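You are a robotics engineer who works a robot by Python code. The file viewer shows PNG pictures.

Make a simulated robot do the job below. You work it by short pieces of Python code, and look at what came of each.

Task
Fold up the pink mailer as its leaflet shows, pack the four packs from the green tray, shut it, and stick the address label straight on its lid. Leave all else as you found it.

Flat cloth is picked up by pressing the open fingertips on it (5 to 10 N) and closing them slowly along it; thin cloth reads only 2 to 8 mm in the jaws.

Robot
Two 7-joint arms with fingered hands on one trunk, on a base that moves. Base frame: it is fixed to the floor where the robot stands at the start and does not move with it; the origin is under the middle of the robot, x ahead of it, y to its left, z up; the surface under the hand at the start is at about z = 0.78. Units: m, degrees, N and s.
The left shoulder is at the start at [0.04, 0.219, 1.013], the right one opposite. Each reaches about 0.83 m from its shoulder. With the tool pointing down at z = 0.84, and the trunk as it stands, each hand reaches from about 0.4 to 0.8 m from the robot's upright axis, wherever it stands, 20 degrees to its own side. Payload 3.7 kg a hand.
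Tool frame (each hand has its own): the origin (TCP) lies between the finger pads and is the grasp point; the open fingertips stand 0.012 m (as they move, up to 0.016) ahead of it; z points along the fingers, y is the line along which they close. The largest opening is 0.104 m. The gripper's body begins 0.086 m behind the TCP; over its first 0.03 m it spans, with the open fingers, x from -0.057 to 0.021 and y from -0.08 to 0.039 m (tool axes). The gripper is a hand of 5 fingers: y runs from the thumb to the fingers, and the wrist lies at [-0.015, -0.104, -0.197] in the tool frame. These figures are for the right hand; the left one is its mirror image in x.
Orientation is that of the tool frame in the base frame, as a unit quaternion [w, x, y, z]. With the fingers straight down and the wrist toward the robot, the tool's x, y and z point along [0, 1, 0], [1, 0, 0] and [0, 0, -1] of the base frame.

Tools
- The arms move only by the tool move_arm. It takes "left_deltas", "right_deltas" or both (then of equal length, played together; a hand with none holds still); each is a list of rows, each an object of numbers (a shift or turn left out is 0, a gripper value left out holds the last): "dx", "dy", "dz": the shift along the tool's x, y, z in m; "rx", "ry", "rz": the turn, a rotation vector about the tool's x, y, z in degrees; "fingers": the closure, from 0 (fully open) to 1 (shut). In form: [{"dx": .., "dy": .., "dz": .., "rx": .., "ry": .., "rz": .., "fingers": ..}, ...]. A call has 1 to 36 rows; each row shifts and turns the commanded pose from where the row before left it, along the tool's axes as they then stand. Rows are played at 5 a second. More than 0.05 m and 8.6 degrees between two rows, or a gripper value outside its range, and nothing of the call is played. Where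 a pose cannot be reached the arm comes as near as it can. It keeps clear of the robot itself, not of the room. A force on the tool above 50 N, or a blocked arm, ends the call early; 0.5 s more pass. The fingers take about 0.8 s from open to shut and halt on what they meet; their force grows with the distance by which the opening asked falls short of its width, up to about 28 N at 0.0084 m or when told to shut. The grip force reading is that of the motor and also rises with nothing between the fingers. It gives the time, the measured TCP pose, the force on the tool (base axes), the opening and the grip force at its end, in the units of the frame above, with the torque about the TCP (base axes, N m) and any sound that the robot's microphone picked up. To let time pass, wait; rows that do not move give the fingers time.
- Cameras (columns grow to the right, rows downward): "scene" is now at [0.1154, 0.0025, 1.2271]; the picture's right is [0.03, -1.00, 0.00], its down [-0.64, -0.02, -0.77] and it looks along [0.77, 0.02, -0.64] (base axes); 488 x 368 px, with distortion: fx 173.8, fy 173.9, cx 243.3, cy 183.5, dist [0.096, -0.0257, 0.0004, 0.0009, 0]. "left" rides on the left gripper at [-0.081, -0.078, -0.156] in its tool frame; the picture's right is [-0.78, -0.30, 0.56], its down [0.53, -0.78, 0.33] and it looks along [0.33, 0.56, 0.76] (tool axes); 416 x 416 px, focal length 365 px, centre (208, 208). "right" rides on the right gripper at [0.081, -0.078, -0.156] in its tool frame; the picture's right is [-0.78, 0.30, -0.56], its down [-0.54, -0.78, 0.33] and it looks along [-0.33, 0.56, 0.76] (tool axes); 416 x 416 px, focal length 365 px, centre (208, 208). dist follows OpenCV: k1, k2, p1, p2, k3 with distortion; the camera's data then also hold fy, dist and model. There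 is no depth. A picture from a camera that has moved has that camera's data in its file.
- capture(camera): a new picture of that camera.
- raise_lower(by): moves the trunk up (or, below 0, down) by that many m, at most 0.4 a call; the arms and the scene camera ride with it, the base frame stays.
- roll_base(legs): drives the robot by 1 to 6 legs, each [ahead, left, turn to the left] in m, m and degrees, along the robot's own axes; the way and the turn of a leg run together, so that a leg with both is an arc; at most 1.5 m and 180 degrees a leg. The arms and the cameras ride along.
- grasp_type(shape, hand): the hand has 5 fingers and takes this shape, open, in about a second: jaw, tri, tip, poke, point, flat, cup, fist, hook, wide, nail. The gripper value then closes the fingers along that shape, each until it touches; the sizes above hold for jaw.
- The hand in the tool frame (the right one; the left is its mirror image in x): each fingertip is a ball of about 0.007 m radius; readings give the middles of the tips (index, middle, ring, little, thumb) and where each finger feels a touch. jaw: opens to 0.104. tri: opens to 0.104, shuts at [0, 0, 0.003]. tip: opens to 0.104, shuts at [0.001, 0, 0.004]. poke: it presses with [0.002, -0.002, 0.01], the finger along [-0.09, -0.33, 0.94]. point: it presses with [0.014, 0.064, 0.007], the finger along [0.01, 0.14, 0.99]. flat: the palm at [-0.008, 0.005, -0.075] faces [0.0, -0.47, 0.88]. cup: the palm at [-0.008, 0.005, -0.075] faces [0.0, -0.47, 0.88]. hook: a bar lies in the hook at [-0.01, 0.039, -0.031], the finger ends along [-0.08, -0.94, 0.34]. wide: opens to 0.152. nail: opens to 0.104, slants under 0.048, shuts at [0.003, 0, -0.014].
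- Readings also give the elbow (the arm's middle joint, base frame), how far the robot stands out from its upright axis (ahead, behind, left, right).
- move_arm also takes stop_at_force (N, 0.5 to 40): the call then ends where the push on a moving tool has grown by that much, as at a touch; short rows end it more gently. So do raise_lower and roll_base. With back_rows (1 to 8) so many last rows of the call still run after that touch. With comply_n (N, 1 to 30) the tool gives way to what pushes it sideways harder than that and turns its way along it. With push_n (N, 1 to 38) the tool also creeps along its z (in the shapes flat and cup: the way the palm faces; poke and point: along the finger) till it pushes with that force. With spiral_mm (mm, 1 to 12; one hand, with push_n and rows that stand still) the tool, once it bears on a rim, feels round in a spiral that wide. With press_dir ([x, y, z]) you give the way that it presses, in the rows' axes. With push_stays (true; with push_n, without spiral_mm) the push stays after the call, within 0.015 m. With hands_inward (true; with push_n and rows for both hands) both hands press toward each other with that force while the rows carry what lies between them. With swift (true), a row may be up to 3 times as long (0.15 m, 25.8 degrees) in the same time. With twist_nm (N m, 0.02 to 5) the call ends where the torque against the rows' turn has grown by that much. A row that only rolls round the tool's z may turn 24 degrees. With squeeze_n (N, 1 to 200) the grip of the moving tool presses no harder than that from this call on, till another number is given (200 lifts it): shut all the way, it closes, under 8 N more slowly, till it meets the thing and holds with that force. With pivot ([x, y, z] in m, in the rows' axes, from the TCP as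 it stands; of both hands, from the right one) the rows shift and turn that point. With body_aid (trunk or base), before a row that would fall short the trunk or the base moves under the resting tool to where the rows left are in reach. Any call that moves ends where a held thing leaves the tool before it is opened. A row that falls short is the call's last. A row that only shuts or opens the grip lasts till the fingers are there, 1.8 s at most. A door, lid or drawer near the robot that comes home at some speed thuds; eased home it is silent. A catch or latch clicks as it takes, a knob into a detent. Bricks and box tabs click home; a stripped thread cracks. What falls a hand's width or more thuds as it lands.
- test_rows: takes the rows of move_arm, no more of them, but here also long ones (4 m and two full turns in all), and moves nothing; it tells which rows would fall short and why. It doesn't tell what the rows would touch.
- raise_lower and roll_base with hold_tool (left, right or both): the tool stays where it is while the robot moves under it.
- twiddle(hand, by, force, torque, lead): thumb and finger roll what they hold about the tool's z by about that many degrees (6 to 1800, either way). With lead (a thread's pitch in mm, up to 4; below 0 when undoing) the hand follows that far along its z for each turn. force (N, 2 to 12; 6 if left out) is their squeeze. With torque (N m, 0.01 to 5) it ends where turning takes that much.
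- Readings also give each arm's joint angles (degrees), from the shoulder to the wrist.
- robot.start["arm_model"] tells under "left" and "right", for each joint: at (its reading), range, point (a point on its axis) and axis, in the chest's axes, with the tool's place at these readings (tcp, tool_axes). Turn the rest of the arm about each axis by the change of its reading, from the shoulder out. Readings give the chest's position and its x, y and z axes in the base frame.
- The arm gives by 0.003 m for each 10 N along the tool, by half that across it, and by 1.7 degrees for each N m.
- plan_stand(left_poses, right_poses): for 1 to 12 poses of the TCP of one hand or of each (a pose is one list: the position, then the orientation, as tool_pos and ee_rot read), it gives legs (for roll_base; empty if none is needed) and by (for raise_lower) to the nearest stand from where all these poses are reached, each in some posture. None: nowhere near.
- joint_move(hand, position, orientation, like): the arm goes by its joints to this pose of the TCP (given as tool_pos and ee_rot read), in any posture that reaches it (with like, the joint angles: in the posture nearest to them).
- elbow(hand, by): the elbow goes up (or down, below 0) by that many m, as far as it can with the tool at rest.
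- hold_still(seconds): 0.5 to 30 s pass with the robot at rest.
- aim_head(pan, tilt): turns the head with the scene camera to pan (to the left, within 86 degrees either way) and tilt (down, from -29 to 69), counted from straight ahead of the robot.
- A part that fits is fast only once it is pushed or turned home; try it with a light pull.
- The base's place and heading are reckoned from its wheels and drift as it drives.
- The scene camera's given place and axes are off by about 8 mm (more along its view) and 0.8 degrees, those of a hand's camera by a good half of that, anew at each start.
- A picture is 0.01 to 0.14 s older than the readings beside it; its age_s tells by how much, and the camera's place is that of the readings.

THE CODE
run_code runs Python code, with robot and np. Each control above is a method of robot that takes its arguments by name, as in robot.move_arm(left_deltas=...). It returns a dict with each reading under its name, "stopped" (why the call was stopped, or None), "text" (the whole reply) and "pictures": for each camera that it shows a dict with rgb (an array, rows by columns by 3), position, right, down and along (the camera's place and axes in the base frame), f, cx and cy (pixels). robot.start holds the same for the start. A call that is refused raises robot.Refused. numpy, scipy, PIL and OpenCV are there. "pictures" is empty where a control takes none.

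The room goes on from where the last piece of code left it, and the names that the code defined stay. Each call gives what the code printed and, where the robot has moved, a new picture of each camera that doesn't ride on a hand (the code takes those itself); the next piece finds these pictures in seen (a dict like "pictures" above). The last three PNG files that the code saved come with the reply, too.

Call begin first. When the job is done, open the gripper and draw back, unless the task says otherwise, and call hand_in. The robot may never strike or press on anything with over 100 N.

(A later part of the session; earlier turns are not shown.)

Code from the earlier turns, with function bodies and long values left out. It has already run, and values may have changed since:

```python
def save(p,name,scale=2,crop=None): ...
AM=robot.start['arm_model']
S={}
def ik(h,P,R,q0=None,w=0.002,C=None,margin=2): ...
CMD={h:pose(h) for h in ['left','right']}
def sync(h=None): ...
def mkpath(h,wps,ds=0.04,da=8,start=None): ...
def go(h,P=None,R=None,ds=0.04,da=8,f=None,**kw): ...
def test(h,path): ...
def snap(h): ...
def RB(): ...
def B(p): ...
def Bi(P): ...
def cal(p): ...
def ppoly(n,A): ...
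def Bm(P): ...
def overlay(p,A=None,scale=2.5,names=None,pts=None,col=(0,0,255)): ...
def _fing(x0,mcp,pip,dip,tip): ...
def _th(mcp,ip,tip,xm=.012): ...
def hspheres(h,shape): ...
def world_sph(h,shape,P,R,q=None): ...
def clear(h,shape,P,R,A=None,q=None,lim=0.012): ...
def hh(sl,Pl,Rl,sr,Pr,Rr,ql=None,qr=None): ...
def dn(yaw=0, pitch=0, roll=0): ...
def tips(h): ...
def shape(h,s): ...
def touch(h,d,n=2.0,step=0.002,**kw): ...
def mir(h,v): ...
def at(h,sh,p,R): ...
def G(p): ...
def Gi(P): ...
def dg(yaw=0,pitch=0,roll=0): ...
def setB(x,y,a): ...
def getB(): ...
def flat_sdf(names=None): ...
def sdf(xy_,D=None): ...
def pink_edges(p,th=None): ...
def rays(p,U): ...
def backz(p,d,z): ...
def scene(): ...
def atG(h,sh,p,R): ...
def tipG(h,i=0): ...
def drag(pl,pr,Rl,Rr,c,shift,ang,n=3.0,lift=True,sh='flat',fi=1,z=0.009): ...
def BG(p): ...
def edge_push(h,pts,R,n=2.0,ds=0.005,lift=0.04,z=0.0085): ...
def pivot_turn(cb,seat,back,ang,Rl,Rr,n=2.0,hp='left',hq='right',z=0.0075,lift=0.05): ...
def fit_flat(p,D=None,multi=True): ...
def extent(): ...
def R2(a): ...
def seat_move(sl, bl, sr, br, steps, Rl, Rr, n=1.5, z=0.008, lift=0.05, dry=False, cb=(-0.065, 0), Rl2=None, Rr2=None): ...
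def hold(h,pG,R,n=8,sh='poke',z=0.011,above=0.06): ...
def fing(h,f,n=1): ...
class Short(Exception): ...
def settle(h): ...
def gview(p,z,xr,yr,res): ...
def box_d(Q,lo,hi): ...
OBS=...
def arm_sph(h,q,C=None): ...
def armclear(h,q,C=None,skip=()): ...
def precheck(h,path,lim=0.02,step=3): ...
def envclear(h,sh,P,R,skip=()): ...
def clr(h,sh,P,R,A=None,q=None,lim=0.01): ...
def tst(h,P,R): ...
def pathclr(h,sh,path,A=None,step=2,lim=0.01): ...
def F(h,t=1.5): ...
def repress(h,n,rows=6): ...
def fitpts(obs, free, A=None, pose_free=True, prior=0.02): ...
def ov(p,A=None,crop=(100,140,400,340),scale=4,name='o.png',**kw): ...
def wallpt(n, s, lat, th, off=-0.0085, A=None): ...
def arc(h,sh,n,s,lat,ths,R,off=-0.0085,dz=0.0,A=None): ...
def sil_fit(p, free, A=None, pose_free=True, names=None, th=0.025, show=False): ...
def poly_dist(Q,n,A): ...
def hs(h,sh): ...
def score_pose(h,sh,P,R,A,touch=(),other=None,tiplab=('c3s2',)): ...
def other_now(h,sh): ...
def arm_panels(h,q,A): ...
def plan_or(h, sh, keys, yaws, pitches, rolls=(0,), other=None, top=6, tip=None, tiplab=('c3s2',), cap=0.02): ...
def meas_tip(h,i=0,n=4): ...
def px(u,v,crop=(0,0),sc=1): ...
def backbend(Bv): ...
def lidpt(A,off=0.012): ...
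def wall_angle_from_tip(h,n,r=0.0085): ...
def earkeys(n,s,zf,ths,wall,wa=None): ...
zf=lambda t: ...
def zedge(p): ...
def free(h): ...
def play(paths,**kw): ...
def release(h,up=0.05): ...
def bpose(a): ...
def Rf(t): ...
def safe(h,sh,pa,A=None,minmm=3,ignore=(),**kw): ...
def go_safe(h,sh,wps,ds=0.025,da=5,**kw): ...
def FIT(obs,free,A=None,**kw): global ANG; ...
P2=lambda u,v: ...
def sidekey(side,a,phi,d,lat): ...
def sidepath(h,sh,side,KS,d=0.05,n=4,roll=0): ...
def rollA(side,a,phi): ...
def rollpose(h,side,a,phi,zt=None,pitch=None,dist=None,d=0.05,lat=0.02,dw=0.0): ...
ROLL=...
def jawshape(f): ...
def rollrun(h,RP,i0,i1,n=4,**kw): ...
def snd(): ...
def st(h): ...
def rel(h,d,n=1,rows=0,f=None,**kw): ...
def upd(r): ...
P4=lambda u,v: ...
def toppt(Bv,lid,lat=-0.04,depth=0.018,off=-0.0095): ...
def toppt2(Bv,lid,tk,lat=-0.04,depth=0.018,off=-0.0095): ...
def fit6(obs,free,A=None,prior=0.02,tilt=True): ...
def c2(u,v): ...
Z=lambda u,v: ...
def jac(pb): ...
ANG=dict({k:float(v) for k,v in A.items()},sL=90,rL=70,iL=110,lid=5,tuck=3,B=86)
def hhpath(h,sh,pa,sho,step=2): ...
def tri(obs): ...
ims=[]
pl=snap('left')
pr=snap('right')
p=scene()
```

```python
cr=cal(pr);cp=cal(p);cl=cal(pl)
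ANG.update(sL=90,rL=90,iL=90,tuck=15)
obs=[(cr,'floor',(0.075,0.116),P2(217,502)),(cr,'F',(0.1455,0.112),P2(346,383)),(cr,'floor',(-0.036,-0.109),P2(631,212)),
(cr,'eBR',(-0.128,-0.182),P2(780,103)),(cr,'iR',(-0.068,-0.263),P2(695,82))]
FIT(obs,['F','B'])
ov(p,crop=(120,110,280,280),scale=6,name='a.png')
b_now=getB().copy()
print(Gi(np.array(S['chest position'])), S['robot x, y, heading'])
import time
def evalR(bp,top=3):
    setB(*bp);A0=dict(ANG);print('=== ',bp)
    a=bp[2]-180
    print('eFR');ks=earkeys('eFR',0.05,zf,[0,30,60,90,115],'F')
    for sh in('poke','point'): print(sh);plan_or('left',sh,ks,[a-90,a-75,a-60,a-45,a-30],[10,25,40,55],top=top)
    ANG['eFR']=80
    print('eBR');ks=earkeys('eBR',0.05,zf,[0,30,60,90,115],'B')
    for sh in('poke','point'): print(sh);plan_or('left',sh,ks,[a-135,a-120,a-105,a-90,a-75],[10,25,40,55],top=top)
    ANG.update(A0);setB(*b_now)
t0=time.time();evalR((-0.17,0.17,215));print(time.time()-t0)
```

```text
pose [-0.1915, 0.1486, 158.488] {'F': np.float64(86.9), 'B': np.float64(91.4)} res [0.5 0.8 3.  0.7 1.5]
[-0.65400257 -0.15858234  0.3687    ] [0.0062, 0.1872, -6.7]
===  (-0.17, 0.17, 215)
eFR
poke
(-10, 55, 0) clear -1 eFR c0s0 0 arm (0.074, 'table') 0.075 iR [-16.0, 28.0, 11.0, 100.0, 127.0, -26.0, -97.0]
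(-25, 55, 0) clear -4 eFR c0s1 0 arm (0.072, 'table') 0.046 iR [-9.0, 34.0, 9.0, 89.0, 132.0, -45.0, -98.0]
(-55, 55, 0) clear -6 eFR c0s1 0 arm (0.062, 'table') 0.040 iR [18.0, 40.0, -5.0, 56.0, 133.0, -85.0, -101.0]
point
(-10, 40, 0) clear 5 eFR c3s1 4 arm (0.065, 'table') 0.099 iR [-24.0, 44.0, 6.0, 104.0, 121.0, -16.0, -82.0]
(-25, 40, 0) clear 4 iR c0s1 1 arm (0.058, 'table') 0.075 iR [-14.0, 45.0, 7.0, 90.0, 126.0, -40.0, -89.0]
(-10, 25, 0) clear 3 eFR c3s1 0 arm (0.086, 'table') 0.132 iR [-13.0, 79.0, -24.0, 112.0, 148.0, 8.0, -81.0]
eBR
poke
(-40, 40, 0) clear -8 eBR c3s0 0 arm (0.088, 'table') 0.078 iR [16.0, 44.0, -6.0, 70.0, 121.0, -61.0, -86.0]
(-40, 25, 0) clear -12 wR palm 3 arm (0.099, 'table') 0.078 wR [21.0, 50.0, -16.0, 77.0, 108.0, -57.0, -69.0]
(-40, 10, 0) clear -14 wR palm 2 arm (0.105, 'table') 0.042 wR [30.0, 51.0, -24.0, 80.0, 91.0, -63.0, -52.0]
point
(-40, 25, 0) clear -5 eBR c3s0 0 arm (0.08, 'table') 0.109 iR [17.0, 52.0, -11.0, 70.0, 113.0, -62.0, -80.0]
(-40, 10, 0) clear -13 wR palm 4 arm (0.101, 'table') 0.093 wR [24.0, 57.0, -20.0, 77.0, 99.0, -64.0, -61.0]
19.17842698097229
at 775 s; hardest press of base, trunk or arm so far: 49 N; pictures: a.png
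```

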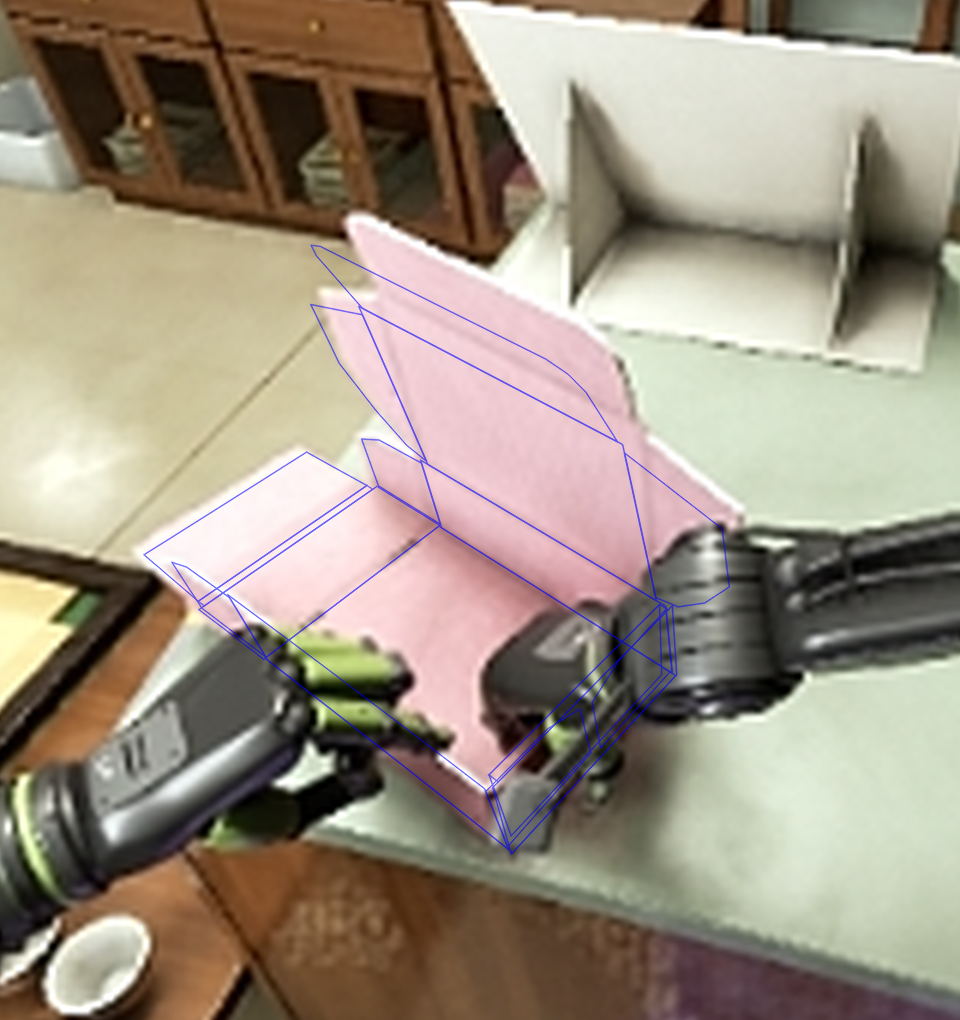

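```python
ANG.update(B=88,lid=3,tuck=3)
def evalR(bp,top=3):
    setB(*bp);A0=dict(ANG);print('=== ',bp)
    a=bp[2]-180
    try:
        print('eFR');ks=earkeys('eFR',0.052,zf,[0,30,60,90,115],'F')
        plan_or('left','point',ks,[a-90,a-75,a-60,a-45,a-30],[25,40,55],top=top)
        ANG['eFR']=80
        print('eBR');ks=earkeys('eBR',0.056,zf,[0,30,60,90,115],'B')
        plan_or('left','point',ks,[a-135,a-120,a-105,a-90,a-75],[25,40,55],top=top)
    finally:
        ANG.update(A0);setB(*b_now)
evalR((-0.15,0.03,230));evalR((-0.16,0.08,235))
```

```text
===  (-0.15, 0.03, 230)
eFR
(5, 40, 0) clear 5 eFR c3s1 4 arm (0.066, 'table') 0.097 iR [-26.0, -22.0, 11.0, 123.0, 46.0, -31.0, -63.0]
(-10, 40, 0) clear 4 iR c0s1 1 arm (0.061, 'table') 0.073 iR [-15.0, 46.0, -27.0, 120.0, 137.0, 18.0, -104.0]
(5, 25, 0) clear 3 eFR c3s1 0 arm (0.086, 'table') 0.131 iR [-10.0, 37.0, -30.0, 132.0, 163.0, 54.0, -131.0]
eBR
(-55, 40, 0) clear 0 table c0s1 0 arm (0.029, 'table') 0.068 iR [15.0, 38.0, -14.0, 74.0, 118.0, -65.0, -90.0]
(-40, 40, 0) clear 0 table c0s1 0 arm (0.029, 'table') 0.070 iR [1.0, 41.0, -11.0, 91.0, 117.0, -42.0, -84.0]
(-25, 40, 0) clear -1 eBR c3s1 0 arm (0.03, 'table') 0.069 iR [-7.0, 46.0, -17.0, 104.0, 112.0, -15.0, -74.0]
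===  (-0.16, 0.08, 235)
eFR
(10, 40, 0) clear 5 eFR c3s1 4 arm (0.074, 'table') 0.097 iR [-26.0, -22.0, 16.0, 124.0, 48.0, -30.0, -62.0]
(-5, 40, 0) clear 4 iR c0s1 1 arm (0.07, 'table') 0.073 iR [-23.0, 45.0, -18.0, 120.0, 134.0, 17.0, -101.0]
(10, 25, 0) clear 3 eFR c3s1 0 arm (0.092, 'table') 0.131 iR [-21.0, -22.0, 14.0, 133.0, 15.0, -52.0, -34.0]
eBR
(-50, 40, 0) clear 0 table c0s1 0 arm (0.035, 'table') 0.068 iR [9.0, 42.0, -9.0, 76.0, 122.0, -64.0, -92.0]
(-35, 40, 0) clear 0 table c0s1 0 arm (0.033, 'table') 0.070 iR [-5.0, 44.0, -5.0, 92.0, 122.0, -41.0, -86.0]
(-20, 40, 0) clear -1 eBR c3s1 0 arm (0.041, 'table') 0.069 iR [-15.0, 46.0, -8.0, 105.0, 118.0, -15.0, -79.0]
at 775 s; hardest press of base, trunk or arm so far: 49 N; pictures: none, as the robot has not moved
```

```python
bT=(-0.16,0.06,232)
setB(*bT);A0=dict(ANG);ANG.update(eFR=80,eBR=80)
try:
    KSR=[(0,0,.04,-30,60),(30,10,.035,-30,55),(60,25,.025,-31,45),(90,45,.015,-31,32),(90,100,.01,-28,8)]
    pa,keys=sidepath('left','point','R',KSR,n=2);q=np.array([-10,44,-8,100,120,-30,-80.])
    print('start',Gi(B(sidekey('R',0,0,0.05,0.04)[0])).round(3))
    for (P,R),(A_,tc) in zip(pa,keys):
        q,e1,e2=ik('left',P,R,q0=q,w=0.02,margin=1);print(score_pose('left','point',P,R,A_,tc),round(e1,4),armclear('left',q),q.round().tolist())
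    for k in ROLL:
        (P,R),f,A_,pt=rollpose('left','R',**k);q,e1,e2=ik('left',P,R,q0=q,w=0.02,margin=1);print(k,round(e1,4),q.round().tolist())
    for pos in [(0.0,0.03),(0.01,0.0)]:
        print(pos);plan_or('right','poke',[(np.array([*pos,0.01]),ANG,('floor',))],[20,40,60,80],[0,12,25],top=4)
finally:
    ANG.update(A0);setB(*b_now)
```

```text
start [-0.377  0.178 -0.007]
(np.float64(-0.004684094091069806), 'iR', np.str_('c3s1')) 0.0 (0.127, 'table') [-29.0, 26.0, 20.0, 88.0, 140.0, -65.0, -115.0]
(np.float64(-0.0016684883478989476), 'iR', np.str_('c3s1')) 0.0 (0.129, 'table') [-32.0, 30.0, 21.0, 99.0, 138.0, -57.0, -108.0]
(np.float64(0.0034289625525674335), 'iR', np.str_('c3s1')) 0.0 (0.135, 'table') [-34.0, 37.0, 19.0, 109.0, 134.0, -45.0, -97.0]
(np.float64(0.008496181034583515), 'iR', np.str_('c3s1')) 0.0 (0.14, 'table') [-32.0, 47.0, 14.0, 116.0, 129.0, -33.0, -86.0]
(np.float64(0.013289268422471325), 'iR', np.str_('c3s1')) 0.0 (0.146, 'table') [-24.0, 64.0, 0.0, 120.0, 125.0, -16.0, -72.0]
(np.float64(0.0170194120671741), 'iR', np.str_('c3s1')) 0.0001 (0.147, 'table') [-7.0, 59.0, -9.0, 120.0, 82.0, -26.0, -30.0]
(np.float64(0.019043007195299916), 'iR', np.str_('c3s1')) 0.0 (0.15, 'table') [6.0, 54.0, -15.0, 121.0, 64.0, -45.0, -10.0]
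(np.float64(0.016152874023601847), 'iR', np.str_('c4s1')) 0.0 (0.143, 'table') [17.0, 50.0, -22.0, 119.0, 57.0, -62.0, -2.0]
{'a': 58, 'phi': 50, 'pitch': 38, 'dist': 0.09} 0.0 [-13.0, 30.0, 20.0, 117.0, 94.0, -62.0, -57.0]
{'a': 67, 'phi': 55, 'pitch': 38, 'dist': 0.09} 0.0 [-10.0, 29.0, 16.0, 117.0, 90.0, -60.0, -54.0]
{'a': 78, 'phi': 56, 'pitch': 38, 'dist': 0.088} 0.0 [-6.0, 28.0, 12.0, 116.0, 86.0, -59.0, -52.0]
{'a': 89, 'phi': 60, 'pitch': 37, 'dist': 0.082} 0.0 [-2.0, 27.0, 7.0, 115.0, 81.0, -58.0, -49.0]
{'a': 90, 'phi': 75, 'zt': 0.055} 0.0 [0.0, 27.0, 4.0, 114.0, 77.0, -58.0, -46.0]
{'a': 90, 'phi': 90, 'zt': 0.055} 0.0 [7.0, 29.0, -2.0, 115.0, 65.0, -67.0, -33.0]
{'a': 90, 'phi': 105, 'zt': 0.053} 0.0 [13.0, 30.0, -7.0, 114.0, 58.0, -75.0, -26.0]
{'a': 90, 'phi': 120, 'zt': 0.05} 0.0 [18.0, 30.0, -12.0, 112.0, 54.0, -82.0, -22.0]
{'a': 90, 'phi': 135} 0.0 [20.0, 29.0, -15.0, 111.0, 52.0, -85.0, -20.0]
{'a': 90, 'phi': 150} 0.0 [19.0, 30.0, -15.0, 111.0, 51.0, -84.0, -21.0]
{'a': 90, 'phi': 165} 0.0 [17.0, 30.0, -14.0, 111.0, 52.0, -83.0, -22.0]
{'a': 90, 'phi': 178} 0.0 [16.0, 31.0, -14.0, 111.0, 52.0, -82.0, -23.0]
(0.0, 0.03)
(20, 12, 0) clear 18 floor c3s1 0 arm (0.086, 'table') 0.072 F [76.0, 2.0, -107.0, 79.0, 26.0, -64.0, 94.0]
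(20, 0, 0) clear 15 floor c3s1 0 arm (0.089, 'table') 0.088 F [81.0, -1.0, -109.0, 71.0, 48.0, -59.0, 83.0]
(40, 0, 0) clear 15 floor c3s1 0 arm (0.089, 'table') 0.089 F [82.0, 4.0, -110.0, 72.0, 54.0, -45.0, 62.0]
(60, 0, 0) clear 15 floor c3s1 0 arm (0.089, 'table') 0.088 F [81.0, 6.0, -108.0, 68.0, 73.0, -34.0, 26.0]
(0.01, 0.0)
(20, 0, 0) clear 15 floor c3s1 0 arm (0.089, 'table') 0.090 F [81.0, -2.0, -109.0, 75.0, 46.0, -63.0, 88.0]
(40, 0, 0) clear 15 floor c3s1 0 arm (0.089, 'table') 0.092 F [82.0, 3.0, -109.0, 77.0, 49.0, -48.0, 68.0]
(20, 12, 0) clear 15 F c4s0 0 arm (0.086, 'table') 0.077 F [75.0, 0.0, -108.0, 83.0, 25.0, -69.0, 97.0]
(80, 0, 0) clear 13 F c4s0 0 arm (0.089, 'table') 0.087 F [74.0, 6.0, -96.0, 65.0, 86.0, -40.0, -11.0]
at 775 s; hardest press of base, trunk or arm so far: 49 N; pictures: none, as the robot has not moved
```

```python
go_safe('left','poke',[atG('left','poke',[-0.36,0.16,0.16],dg(-40,50)),atG('left','poke',[-0.38,0.33,0.19],dg(-25,40))])
def carrypath(h,b1,dz=0.0,ds=0.012,da=3):
    b0=getB();b1=np.array(b1,float);P,R=CMD[h];pb=Bi(P);Rb=RB().T@R
    N=int(max(abs(b1[2]-b0[2])/da,np.linalg.norm(b1[:2]-b0[:2])/ds))+1;pa=[]
    for i in range(N):
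        setB(*(b0+(b1-b0)*(i+1)/N));pa.append((B(pb+[0,0,dz]),RB()@Rb))
    setB(*b0);return pa
def carry(h,b1,**kw):
    pa=carrypath(h,b1);play({h:pa},quiet=True,**kw);setB(*b1);st(h)
for b1 in [(-0.175,0.09,175),(-0.175,0.09,185),(-0.175,0.09,195),(-0.17,0.11,200)]:
    pa=carrypath('right',b1);print(b1,test('right',pa)[:200],precheck('right',pa)[0],precheck('right',pa)[1][-1][1].round())
```

```text
(-0.175, 0.09, 175) every row is in reach
right fingertips at the last pose, as now bent (base frame): [[0.479, 0.201, 0.797], [0.494, 0.194, 0.798], [0.51, 0.188, 0.801], [0.523, 0.183, 0.813], [0.468, 0.162, 0.799]] (0.095, 'table', 2) [  85.   19. -112.   89.   86.  -29.   -1.]
(-0.175, 0.09, 185) every row is in reach
right fingertips at the last pose, as now bent (base frame): [[0.493, 0.191, 0.797], [0.509, 0.187, 0.798], [0.526, 0.184, 0.801], [0.54, 0.181, 0.813], [0.489, 0.151, 0.799]] (0.095, 'table', 2) [  79.   20. -102.   80.  100.  -39.  -30.]
(-0.175, 0.09, 195) every row is in reach
right fingertips at the last pose, as now bent (base frame): [[0.508, 0.183, 0.797], [0.525, 0.182, 0.798], [0.542, 0.181, 0.801], [0.556, 0.181, 0.813], [0.511, 0.143, 0.799]] (0.095, 'table', 2) [ 75.  16. -95.  69. 109. -49. -52.]
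(-0.17, 0.11, 200) every row is in reach
right fingertips at the last pose, as now bent (base frame): [[0.527, 0.198, 0.797], [0.544, 0.198, 0.798], [0.561, 0.199, 0.801], [0.575, 0.2, 0.813], [0.534, 0.158, 0.799]] (0.095, 'table', 2) [ 74.   9. -91.  56. 112. -57. -63.]
at 778 s; hardest press of base, trunk or arm so far: 49 N; pictures: scene
```

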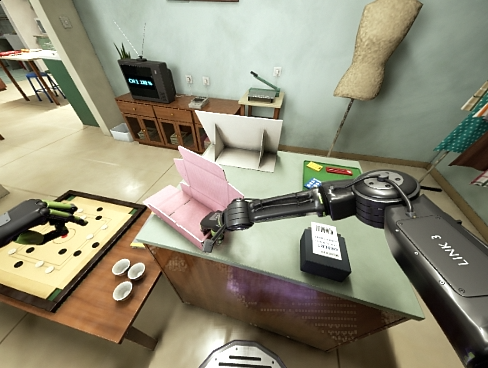

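```python
for b1 in [(-0.17,0.07,210),(-0.17,0.06,220),(-0.17,0.05,226),(-0.16,0.06,232),(-0.17,0.03,232)]:
    pa=carrypath('right',b1);print(b1,len(pa),test('right',pa)[:150],precheck('right',pa)[0],precheck('right',pa)[1][-1][1].round())
print(AM['right']['range'])
```

```text
(-0.17, 0.07, 210) 18 every row is in reach
right fingertips at the last pose, as now bent (base frame): [[0.532, 0.156, 0.797], [0.549, 0.159, 0.798], [0.565, 0.163, 0.801 (0.095, 'table', 2) [ 74.   9. -89.  47. 117. -67. -80.]
(-0.17, 0.06, 220) 21 every row is in reach
right fingertips at the last pose, as now bent (base frame): [[0.546, 0.146, 0.797], [0.562, 0.152, 0.798], [0.578, 0.159, 0.801 (0.095, 'table', 2) [  75.   -4.  -87.   19.  119.  -82. -101.]
(-0.17, 0.05, 226) 23 right hand would fall short: row 22, 23 (row 22: the arm is stretched; short by 0.004 m and 1.0 degrees; the last pose is in reach with the trunk move (0.095, 'table', 2) [  75.   -9.  -88.    8.  119.  -86. -111.]
(-0.16, 0.06, 232) 25 right hand would fall short: row 21, 22, 23, 24, 25 (row 21: joint 4 at its end (1 is at the shoulder); short by 0.006 m and 2.0 degrees; no clear pos (0.095, 'table', 2) [  76.  -10.  -87.    8.  116.  -85. -116.]
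(-0.17, 0.03, 232) 25 right hand would fall short: row 23, 24, 25 (row 23: the arm is stretched; short by 0.007 m and 3.0 degrees; no clear posture reaches the last pose fr (0.093, 'disp', 24) [  76.   -8.  -88.    8.  118.  -89. -117.]
[[-66.0, 170.0], [-23.0, 147.0], [-147.0, 147.0], [2.0, 144.0], [-164.0, 164.0], [-115.0, 115.0], [-172.0, 172.0]]
at 778 s; hardest press of base, trunk or arm so far: 49 N; pictures: scene
```

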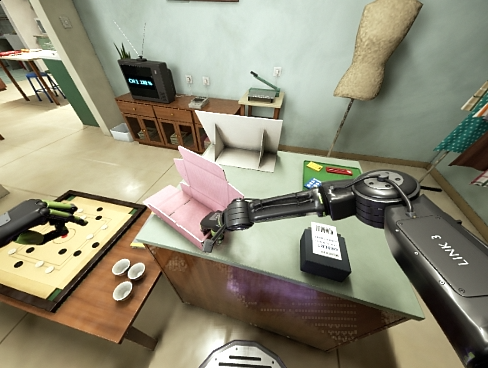

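```python
rel('right',[0,0,0.008],n=2)
upd(robot.move_arm(right_deltas=[{'fingers':0.85},{'fingers':1.0},{'fingers':1.0}],squeeze_n=14));st('right')
carry('right',(-0.178,0.09,190))
carry('right',(-0.178,0.045,221))
print(S['right_joint angles'])
p=scene();pl=snap('left');pr=snap('right')
ov(p,crop=(140,120,320,290),scale=6,name='a.png');ov(pl,crop=None,scale=2,name='b.png');ov(pr,crop=None,scale=2,name='c.png')
```

```text
[0.0266 0.1128 0.0298] gap 0.0118 grip 13.9 F [0.5 0.7 0.3] []
[0.0258 0.1132 0.0293] gap 0.0108 grip 14.1 F [ 0.6 -0.5  1.5] []
[0.0253 0.1138 0.0298] gap 0.01 grip 13.6 F [-0.6  0.6  0.2] []
[75.2, 2.7, -89.3, 31.4, 120.0, -79.4, -96.6]
at 787 s; hardest press of base, trunk or arm so far: 49 N; pictures: scene, a.png, b.png, c.png
```

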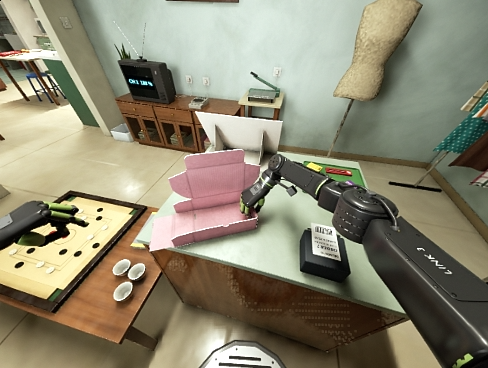

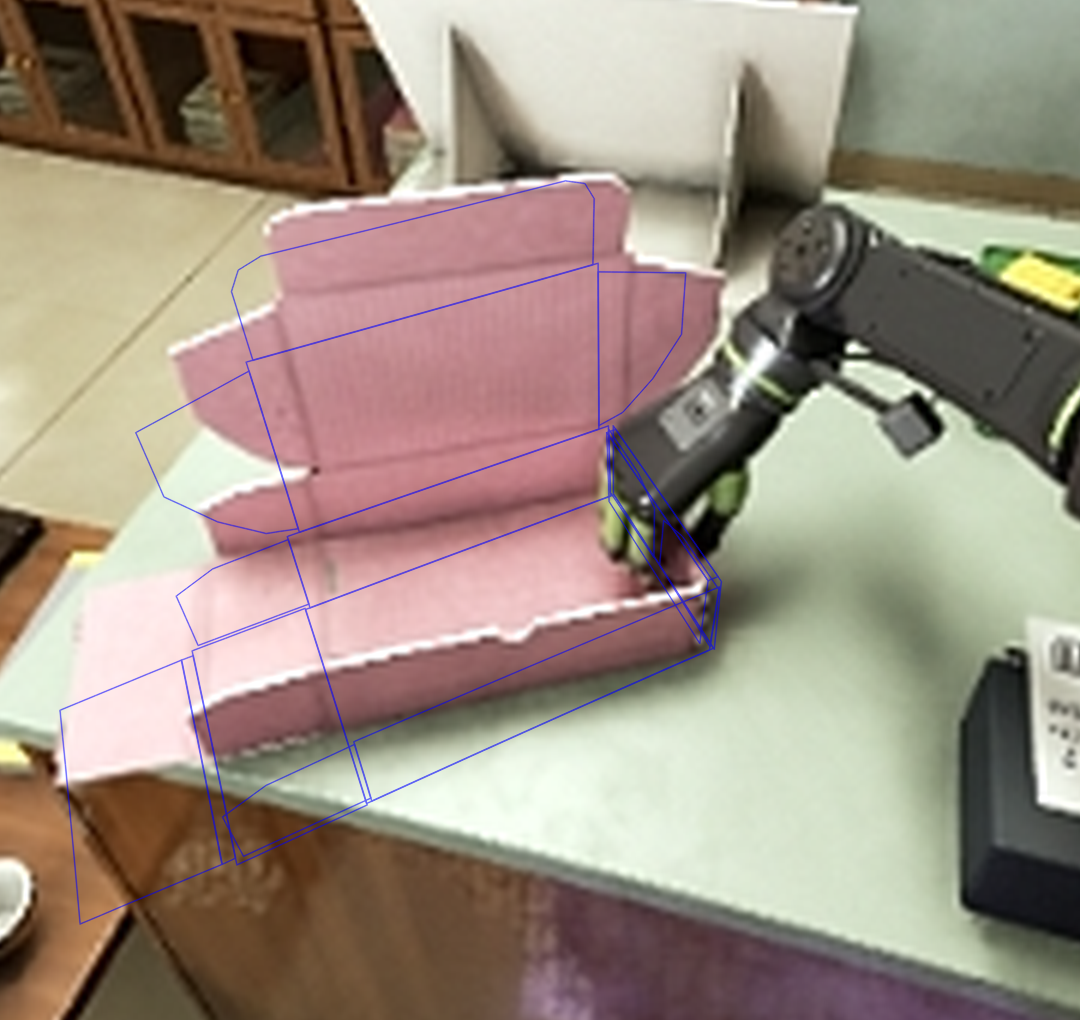

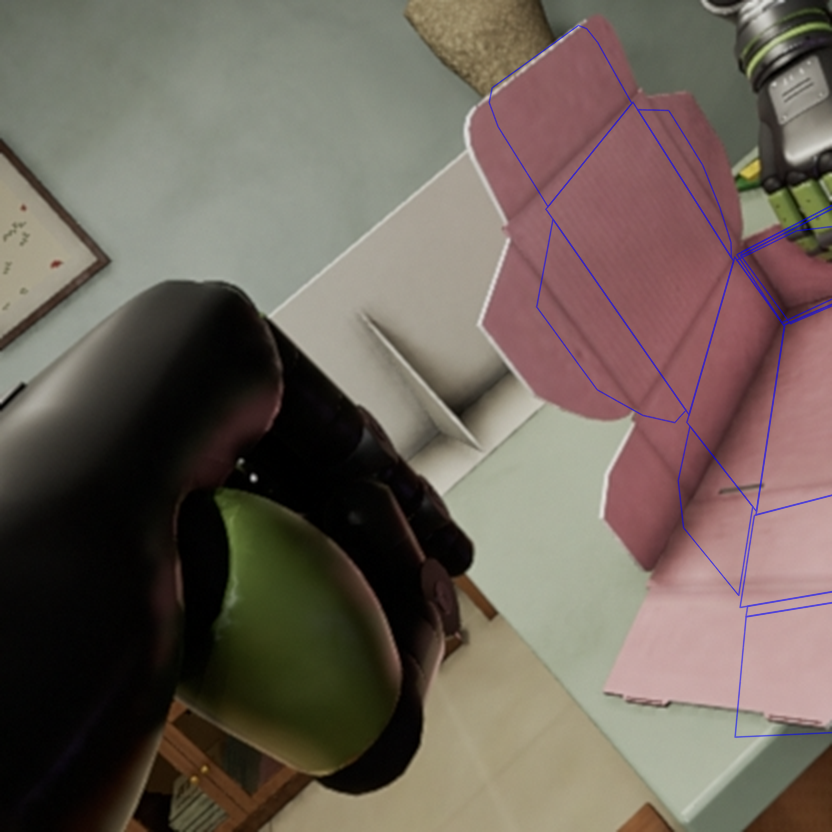

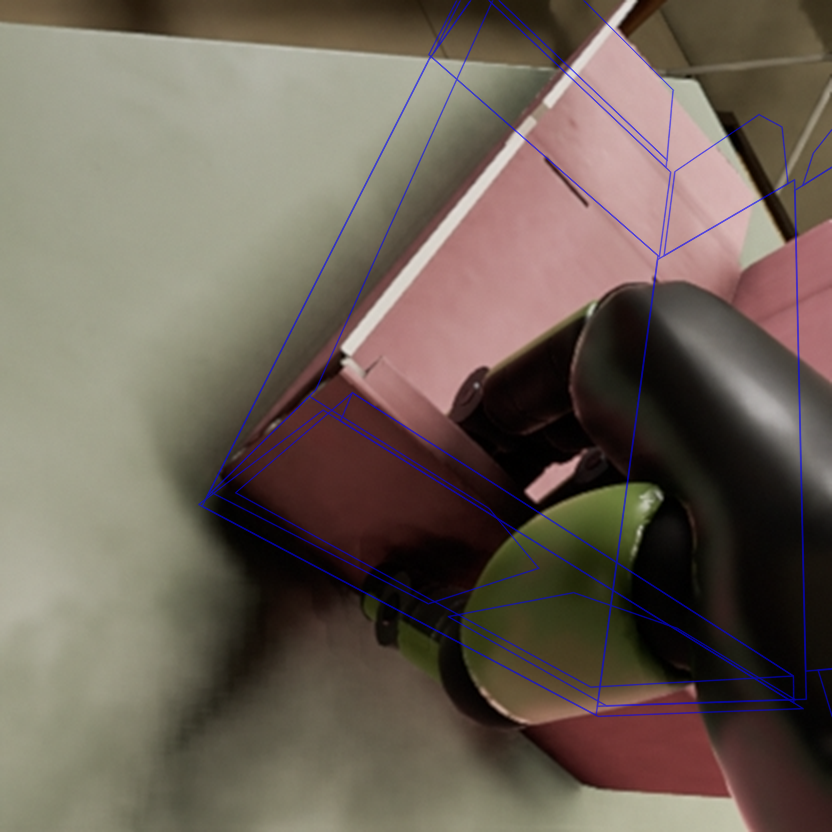

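```python
cr=cal(pr);cp=cal(p);cl=cal(pl)
def c2(u,v): return (140+u/6-0.5,120+v/6-0.5)
obs=[(cr,'floor',(0.075,0.116),P2(221,475)),(cr,'F',(0.1455,0.112),P2(344,352)),(cr,'iR',(-0.068,-0.263),P2(753,208)),(cr,'floor',(0.036,-0.109),P2(566,182)),
(cl,'iR',(-0.068,-0.263),P2(604,693)),(cl,'eBR',(-0.128,-0.182),P2(602,517)),(cl,'eBR',(-0.078,-0.182),P2(647,570)),(cl,'wR',(-0.262,-0.167),P2(480,323)),(cl,'floor',(-0.036,-0.109),P2(741,489)),(cl,'tuck',(-0.35,-0.095),P2(467,120)),
(cp,'iR',(0.068,-0.263),c2(57,781)),(cp,'wL',(-0.262,0.167),c2(723,272)),(cp,'wR',(-0.262,-0.167),c2(170,352)),(cp,'eFR',(0.128,-0.182),c2(190,716))]
FIT(obs,['F','B','lid','tuck'])
ov(p,crop=(140,120,320,290),scale=6,name='a.png');ov(pl,crop=None,scale=2,name='b.png')
```

```text
pose [-0.154, 0.0548, 208.453] {'F': np.float64(86.9), 'B': np.float64(92.3), 'lid': np.float64(-0.9), 'tuck': np.float64(11.1)} res [1.6 0.1 4.3 5.3 2.1 0.6 3.8 1.4 2.3 2.7 3.7 3.4 2.9 1.1]
at 787 s; hardest press of base, trunk or arm so far: 49 N; pictures: a.png, b.png
```

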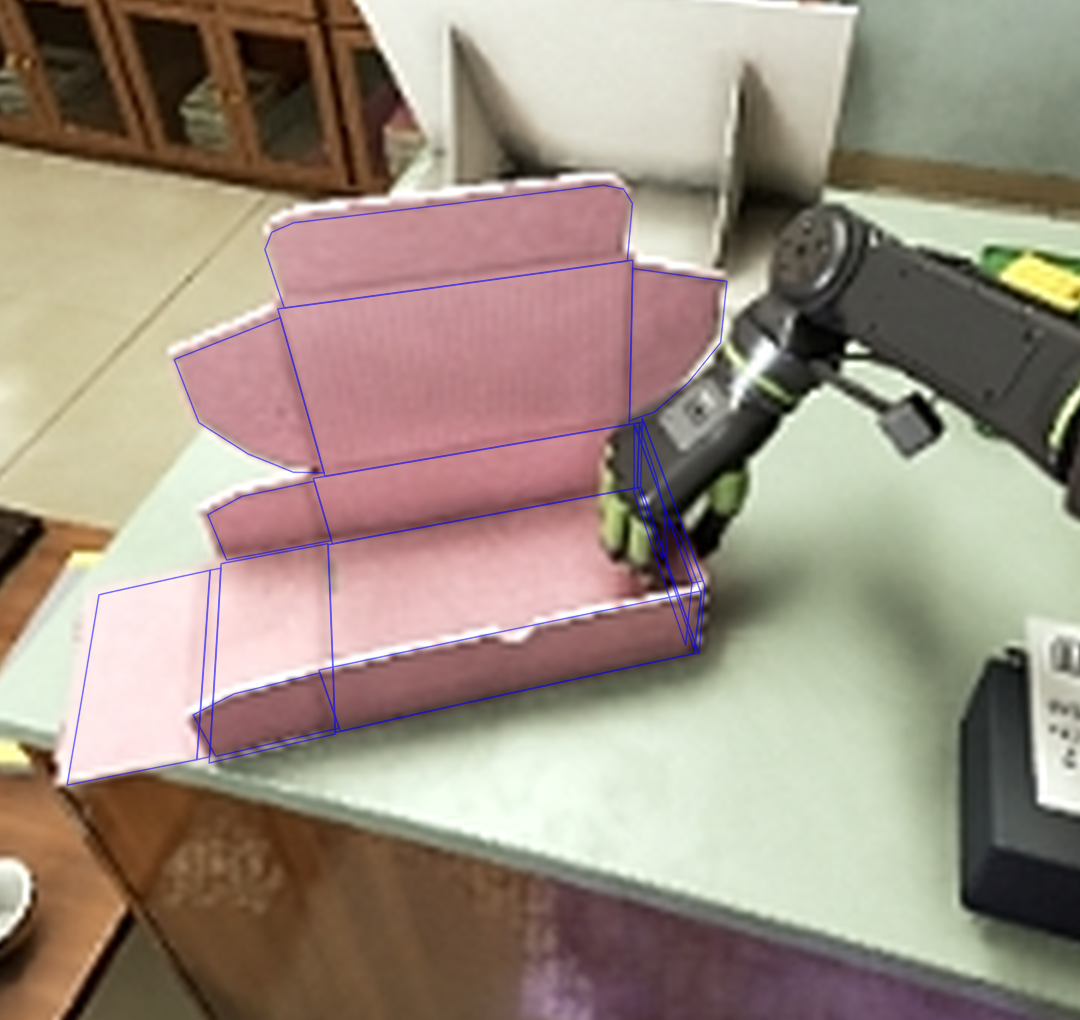

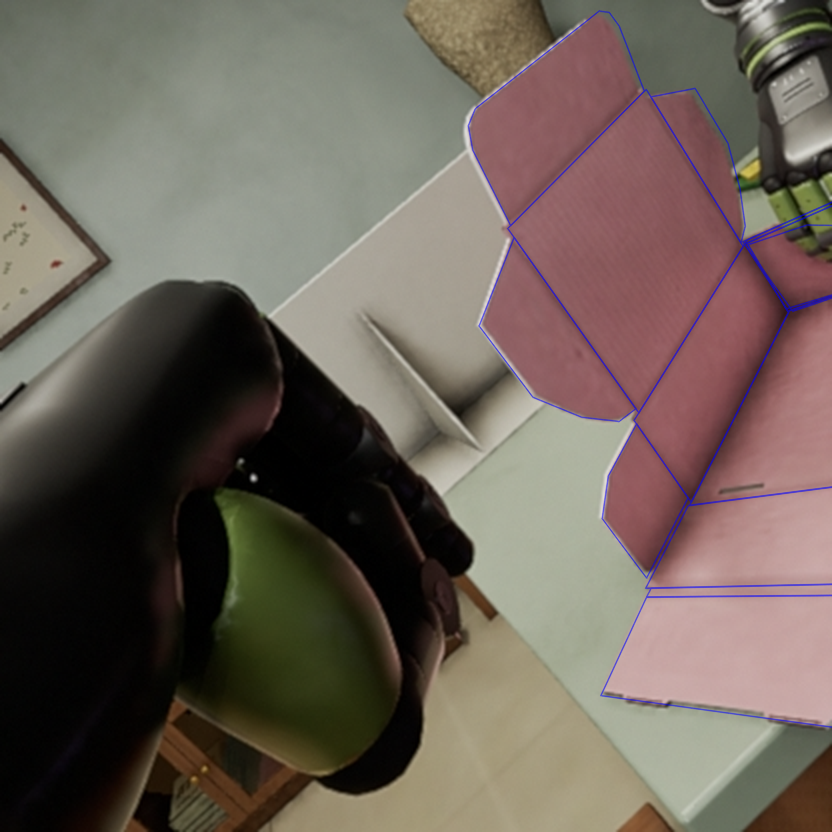

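```python
ANG.update(B=90.5,lid=1)
upd(robot.move_arm(right_deltas=[{'fingers':1.0}],squeeze_n=4))
piv=Bi((tips('right')[0]+tips('right')[4])/2)[:2];print(piv)
b0=getB().copy();pg=BG(piv)
def about(b0,piv,da):
    pg=b0[:2]+R2(b0[2])@piv;return np.r_[pg-R2(b0[2]+da)@piv,b0[2]+da]
print(about(b0,piv,19))
Rl=dg(-5,5);tp=[0.062,-0.085,0.04]
go_safe('left','poke',[at('left','poke',[0.05,-0.15,0.16],dg(-15,20)),at('left','poke',[0.048,-0.085,0.11],Rl),at('left','poke',[0.048,-0.085,0.04],Rl)])
pa=mkpath('left',[at('left','poke',[0.0655,-0.085,0.04],Rl)],ds=0.008)
for da in np.arange(1.5,19.6,1.5):
    setB(*about(b0,piv,da));pa.append(at('left','poke',[0.0655,-0.085,0.04],dg(-5+da*0.6,5)))
play({'left':pa},quiet=True);st('left')
rel('left',[-0.012,0,0],n=2)
p=scene();pl=snap('left');pr=snap('right')
ov(p,crop=(140,120,320,290),scale=6,name='a.png');ov(pl,crop=None,scale=2,name='b.png');ov(pr,crop=None,scale=2,name='c.png')
```

```text
[0.02953319 0.11313876]
[-1.89417582e-01  3.95254842e-02  2.27453049e+02]
Traceback (most recent call last):
  File "code139", line 9, in <module>
    go_safe('left','poke',[at('left','poke',[0.05,-0.15,0.16],dg(-15,20)),at('left','poke',[0.048,-0.085,0.11],Rl),at('left','poke',[0.048,-0.085,0.04],Rl)])
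    ~~~~~~~^^^^^^^^^^^^^^^^^^^^^^^^^^^^^^^^^^^^^^^^^^^^^^^^^^^^^^^^^^^^^^^^^^^^^^^^^^^^^^^^^^^^^^^^^^^^^^^^^^^^^^^^^^^^^^^^^^^^^^^^^^^^^^^^^^^^^^^^^^^^^^^^^^
  File "code85", line 2, in go_safe
    def go_safe(h,sh,wps,ds=0.025,da=5,**kw): return safe(h,sh,mkpath(h,wps,ds=ds,da=da),**kw)
                                                     ~~~~^^^^^^^^^^^^^^^^^^^^^^^^^^^^^^^^^^^^^
  File "code83", line 4, in safe
    if bad: raise Short(f'path {bad}')
            ^^^^^^^^^^^^^^^^^^^^^^^^^^
Short: path {'F': (-7, 'c4s1', 15)}
at 787 s; hardest press of base, trunk or arm so far: 49 N; pictures: scene
```

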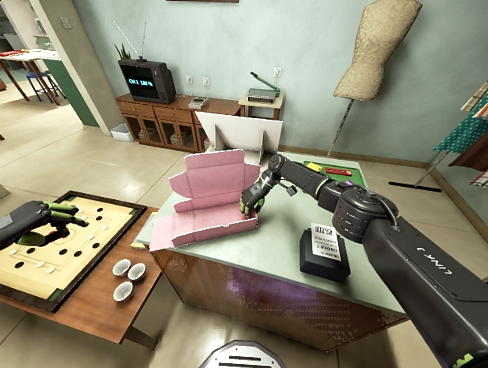

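```python
oth=other_now('right',jawshape(0.9))
for z in (0.05,0.06):
    print(z);plan_or('left','poke',[(np.array([0.0655,-0.085,z]),ANG,('F',))],[-75,-60,-45,-30,-15,0],[-10,0,10,20],other=oth,top=4)
```

```text
0.05
(-15, 20, 0) clear 1 F c4s1 0 arm (0.121, 'table') 0.124 eFR [-3.0, 8.0, 4.0, 125.0, 32.0, -70.0, -23.0]
(0, 10, 0) clear -1 F c4s1 0 arm (0.126, 'table') 0.140 eFR [3.0, 1.0, -1.0, 127.0, 8.0, -83.0, -7.0]
(-30, 20, 0) clear -2 F c4s1 0 arm (0.121, 'table') 0.116 eFR [1.0, 24.0, -0.0, 119.0, 53.0, -66.0, -28.0]
(-60, -10, 0) clear -2 F c4s1 0 arm (0.127, 'table') 0.070 tuck [-65.0, 146.0, 31.0, 102.0, 135.0, -21.0, -46.0]
0.06
(-15, -10, 0) clear 7 F c4s1 0 arm (0.137, 'table') 0.116 tuck [-65.0, 141.0, 36.0, 114.0, 62.0, -31.0, 63.0]
(-30, -10, 0) clear 7 F c4s1 0 arm (0.137, 'table') 0.103 tuck [-65.0, 140.0, 36.0, 111.0, 77.0, -25.0, 34.0]
(0, -10, 0) clear 7 F c4s1 0 arm (0.137, 'table') 0.127 tuck [-65.0, 143.0, 37.0, 117.0, 56.0, -39.0, 85.0]
(-45, -10, 0) clear 7 F c4s1 0 arm (0.137, 'table') 0.088 tuck [-65.0, 141.0, 35.0, 107.0, 103.0, -22.0, -3.0]
at 787 s; hardest press of base, trunk or arm so far: 49 N; pictures: none, as the robot has not moved
```

```python
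shape('left','point');sync('left')
o=plan_or('left','point',[(np.array([0.0655,-0.085,0.055]),ANG,('F',))],[-45,-30,-15,0],[0,10,20],other=oth,top=4)
```

```text
(-15, 0, 0) clear 6 F c4s2 0 arm (0.131, 'table') 0.164 eFR [-65.0, 123.0, 31.0, 129.0, 28.0, -33.0, 79.0]
(0, 0, 0) clear 6 F c0s0 0 arm (0.131, 'table') 0.172 eFR [-65.0, 133.0, 29.0, 134.0, 21.0, -49.0, 107.0]
(0, 10, 0) clear 4 eFR c0s0 0 arm (0.12, 'table') 0.167 eFR [-8.0, 1.0, 5.0, 136.0, 13.0, -82.0, -12.0]
(-30, 0, 0) clear 3 F c4s2 0 arm (0.131, 'table') 0.158 eFR [-65.0, 119.0, 32.0, 121.0, 53.0, -20.0, 39.0]
at 789 s; hardest press of base, trunk or arm so far: 49 N; pictures: scene
```

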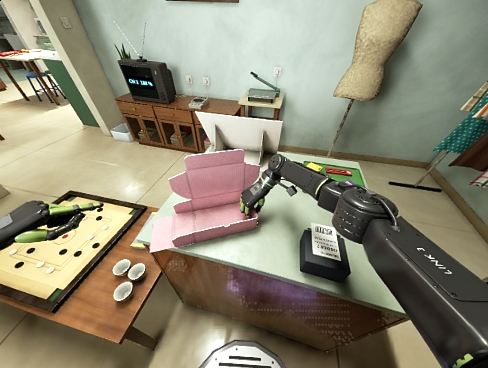

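```python
Rl=dg(-15,3)
go_safe('left','point',[at('left','point',[0.03,-0.15,0.16],dg(-20,15)),at('left','point',[0.055,-0.085,0.11],Rl),at('left','point',[0.055,-0.085,0.057],Rl)])
print(S['left_joint angles'])
pa=mkpath('left',[at('left','point',[0.0655,-0.085,0.057],Rl)],ds=0.008)
for da in np.arange(1.5,19.6,1.5):
    setB(*about(b0,piv,da));pa.append(at('left','point',[0.0655,-0.085,0.057],dg(-15+da*0.5,3)))
play({'left':pa},quiet=True);st('left')
rel('left',[-0.01,0,0],n=2)
go('left',CMD['left'][0]+[0,0,0.06],None,quiet=True)
p=scene();pl=snap('left');pr=snap('right')
ov(p,crop=(140,120,320,290),scale=6,name='a.png');ov(pl,crop=None,scale=2,name='b.png');ov(pr,crop=None,scale=2,name='c.png')
```

```text
Traceback (most recent call last):
  File "code142", line 2, in <module>
    go_safe('left','point',[at('left','point',[0.03,-0.15,0.16],dg(-20,15)),at('left','point',[0.055,-0.085,0.11],Rl),at('left','point',[0.055,-0.085,0.057],Rl)])
    ~~~~~~~^^^^^^^^^^^^^^^^^^^^^^^^^^^^^^^^^^^^^^^^^^^^^^^^^^^^^^^^^^^^^^^^^^^^^^^^^^^^^^^^^^^^^^^^^^^^^^^^^^^^^^^^^^^^^^^^^^^^^^^^^^^^^^^^^^^^^^^^^^^^^^^^^^^^^^^
  File "code85", line 2, in go_safe
    def go_safe(h,sh,wps,ds=0.025,da=5,**kw): return safe(h,sh,mkpath(h,wps,ds=ds,da=da),**kw)
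                                                     ~~~~^^^^^^^^^^^^^^^^^^^^^^^^^^^^^^^^^^^^^
  File "code83", line 4, in safe
    if bad: raise Short(f'path {bad}')
            ^^^^^^^^^^^^^^^^^^^^^^^^^^
Short: path {'F': (2, 'c4s2', 13)}
at 789 s; hardest press of base, trunk or arm so far: 49 N; pictures: none, as the robot has not moved
```

```python
Rl=dg(-12,0)
go_safe('left','point',[at('left','point',[0.03,-0.15,0.16],dg(-20,15)),at('left','point',[0.058,-0.085,0.11],Rl),at('left','point',[0.058,-0.085,0.059],Rl)])
print(S['left_joint angles'])
pa=mkpath('left',[at('left','point',[0.0655,-0.085,0.059],Rl)],ds=0.008)
for da in np.arange(1.5,19.6,1.5):
    setB(*about(b0,piv,da));pa.append(at('left','point',[0.0655,-0.085,0.059],dg(-12+da*0.5,0)))
play({'left':pa},quiet=True);st('left')
rel('left',[-0.006,0,0],n=2)
go('left',CMD['left'][0]+[0,0,0.06],None,quiet=True)
p=scene();pl=snap('left');pr=snap('right')
ov(p,crop=(140,120,320,290),scale=6,name='a.png');ov(pl,crop=None,scale=2,name='b.png');ov(pr,crop=None,scale=2,name='c.png')
```

```text
[-63.3, 124.2, 29.6, 129.4, 26.8, -35.3, 84.1]
[ 0.0958 -0.142   0.06  ] gap 0.0 grip 0.1 F [-1.8  0.2 -0.2] []
Traceback (most recent call last):
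  File "code143", line 9, in <module>
    go('left',CMD['left'][0]+[0,0,0.06],None,quiet=True)
    ~~^^^^^^^^^^^^^^^^^^^^^^^^^^^^^^^^^^^^^^^^^^^^^^^^^^
  File "code14", line 41, in go
    return play({h:mkpath(h,[(P,R)],ds,da)},fingers=None if f is None else {h:f},**kw)
  File "code79", line 5, in play
    r=_play1(paths,**kw)
  File "code49", line 26, in play
    if not t.startswith('every row'): raise Short(h+' '+t[:400])
                                      ^^^^^^^^^^^^^^^^^^^^^^^^^^
Short: left left hand would fall short: row 1, 2 (row 1: joint 4 at its end (1 is at the shoulder); short by 0.018 m and 0.0 degrees; the last pose is in reach with the trunk moved by 0.05 m; with body_aid the robot looks for a place from which the rows are in reach)
left fingertips at the last pose, as now bent (base frame): [[0.419, 0.276, 0.899], [0.364, 0.322, 0.956], [0.367, 0.337, 0.962], [0.37, 0.348,
at 796 s; hardest press of base, trunk or arm so far: 49 N; pictures: scene
```

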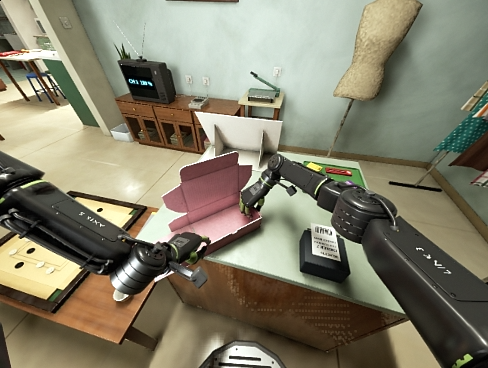

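```python
tpb=Bi(tips('left')[0]);print(tpb,S['left_joint angles'])
wps=[at('left','point',[0.058,-0.085,0.064],dg(-25,0)),at('left','point',[0.055,-0.085,0.10],dg(-40,5)),at('left','point',[0.02,-0.17,0.15],dg(-40,25))]
pa=mkpath('left',wps,ds=0.02,da=5);print(test('left',pa)[:200],pathclr('left','point',pa))
play({'left':pa},quiet=True);print(S['left_joint angles'])
p=scene();pl=snap('left');pr=snap('right')
ov(p,crop=(140,120,320,290),scale=6,name='a.png');ov(pl,crop=None,scale=2,name='b.png');ov(pr,crop=None,scale=2,name='c.png')
```

```text
[ 0.06004683 -0.08756617  0.06055572] [-66.0, 141.0, 26.9, 143.2, 14.9, -58.2, 119.8]
every row is in reach
left fingertips at the last pose, as now bent (base frame): [[0.411, 0.37, 0.929], [0.386, 0.456, 0.952], [0.397, 0.467, 0.956], [0.406, 0.476, 0.959], [0.387, 0.401, 0.941]] {'F': (7, 'c4s2', 0)}
[19.1, 102.1, -53.5, 124.6, 2.9, 19.1, 65.8]
at 801 s; hardest press of base, trunk or arm so far: 49 N; pictures: scene, a.png, b.png, c.png
```

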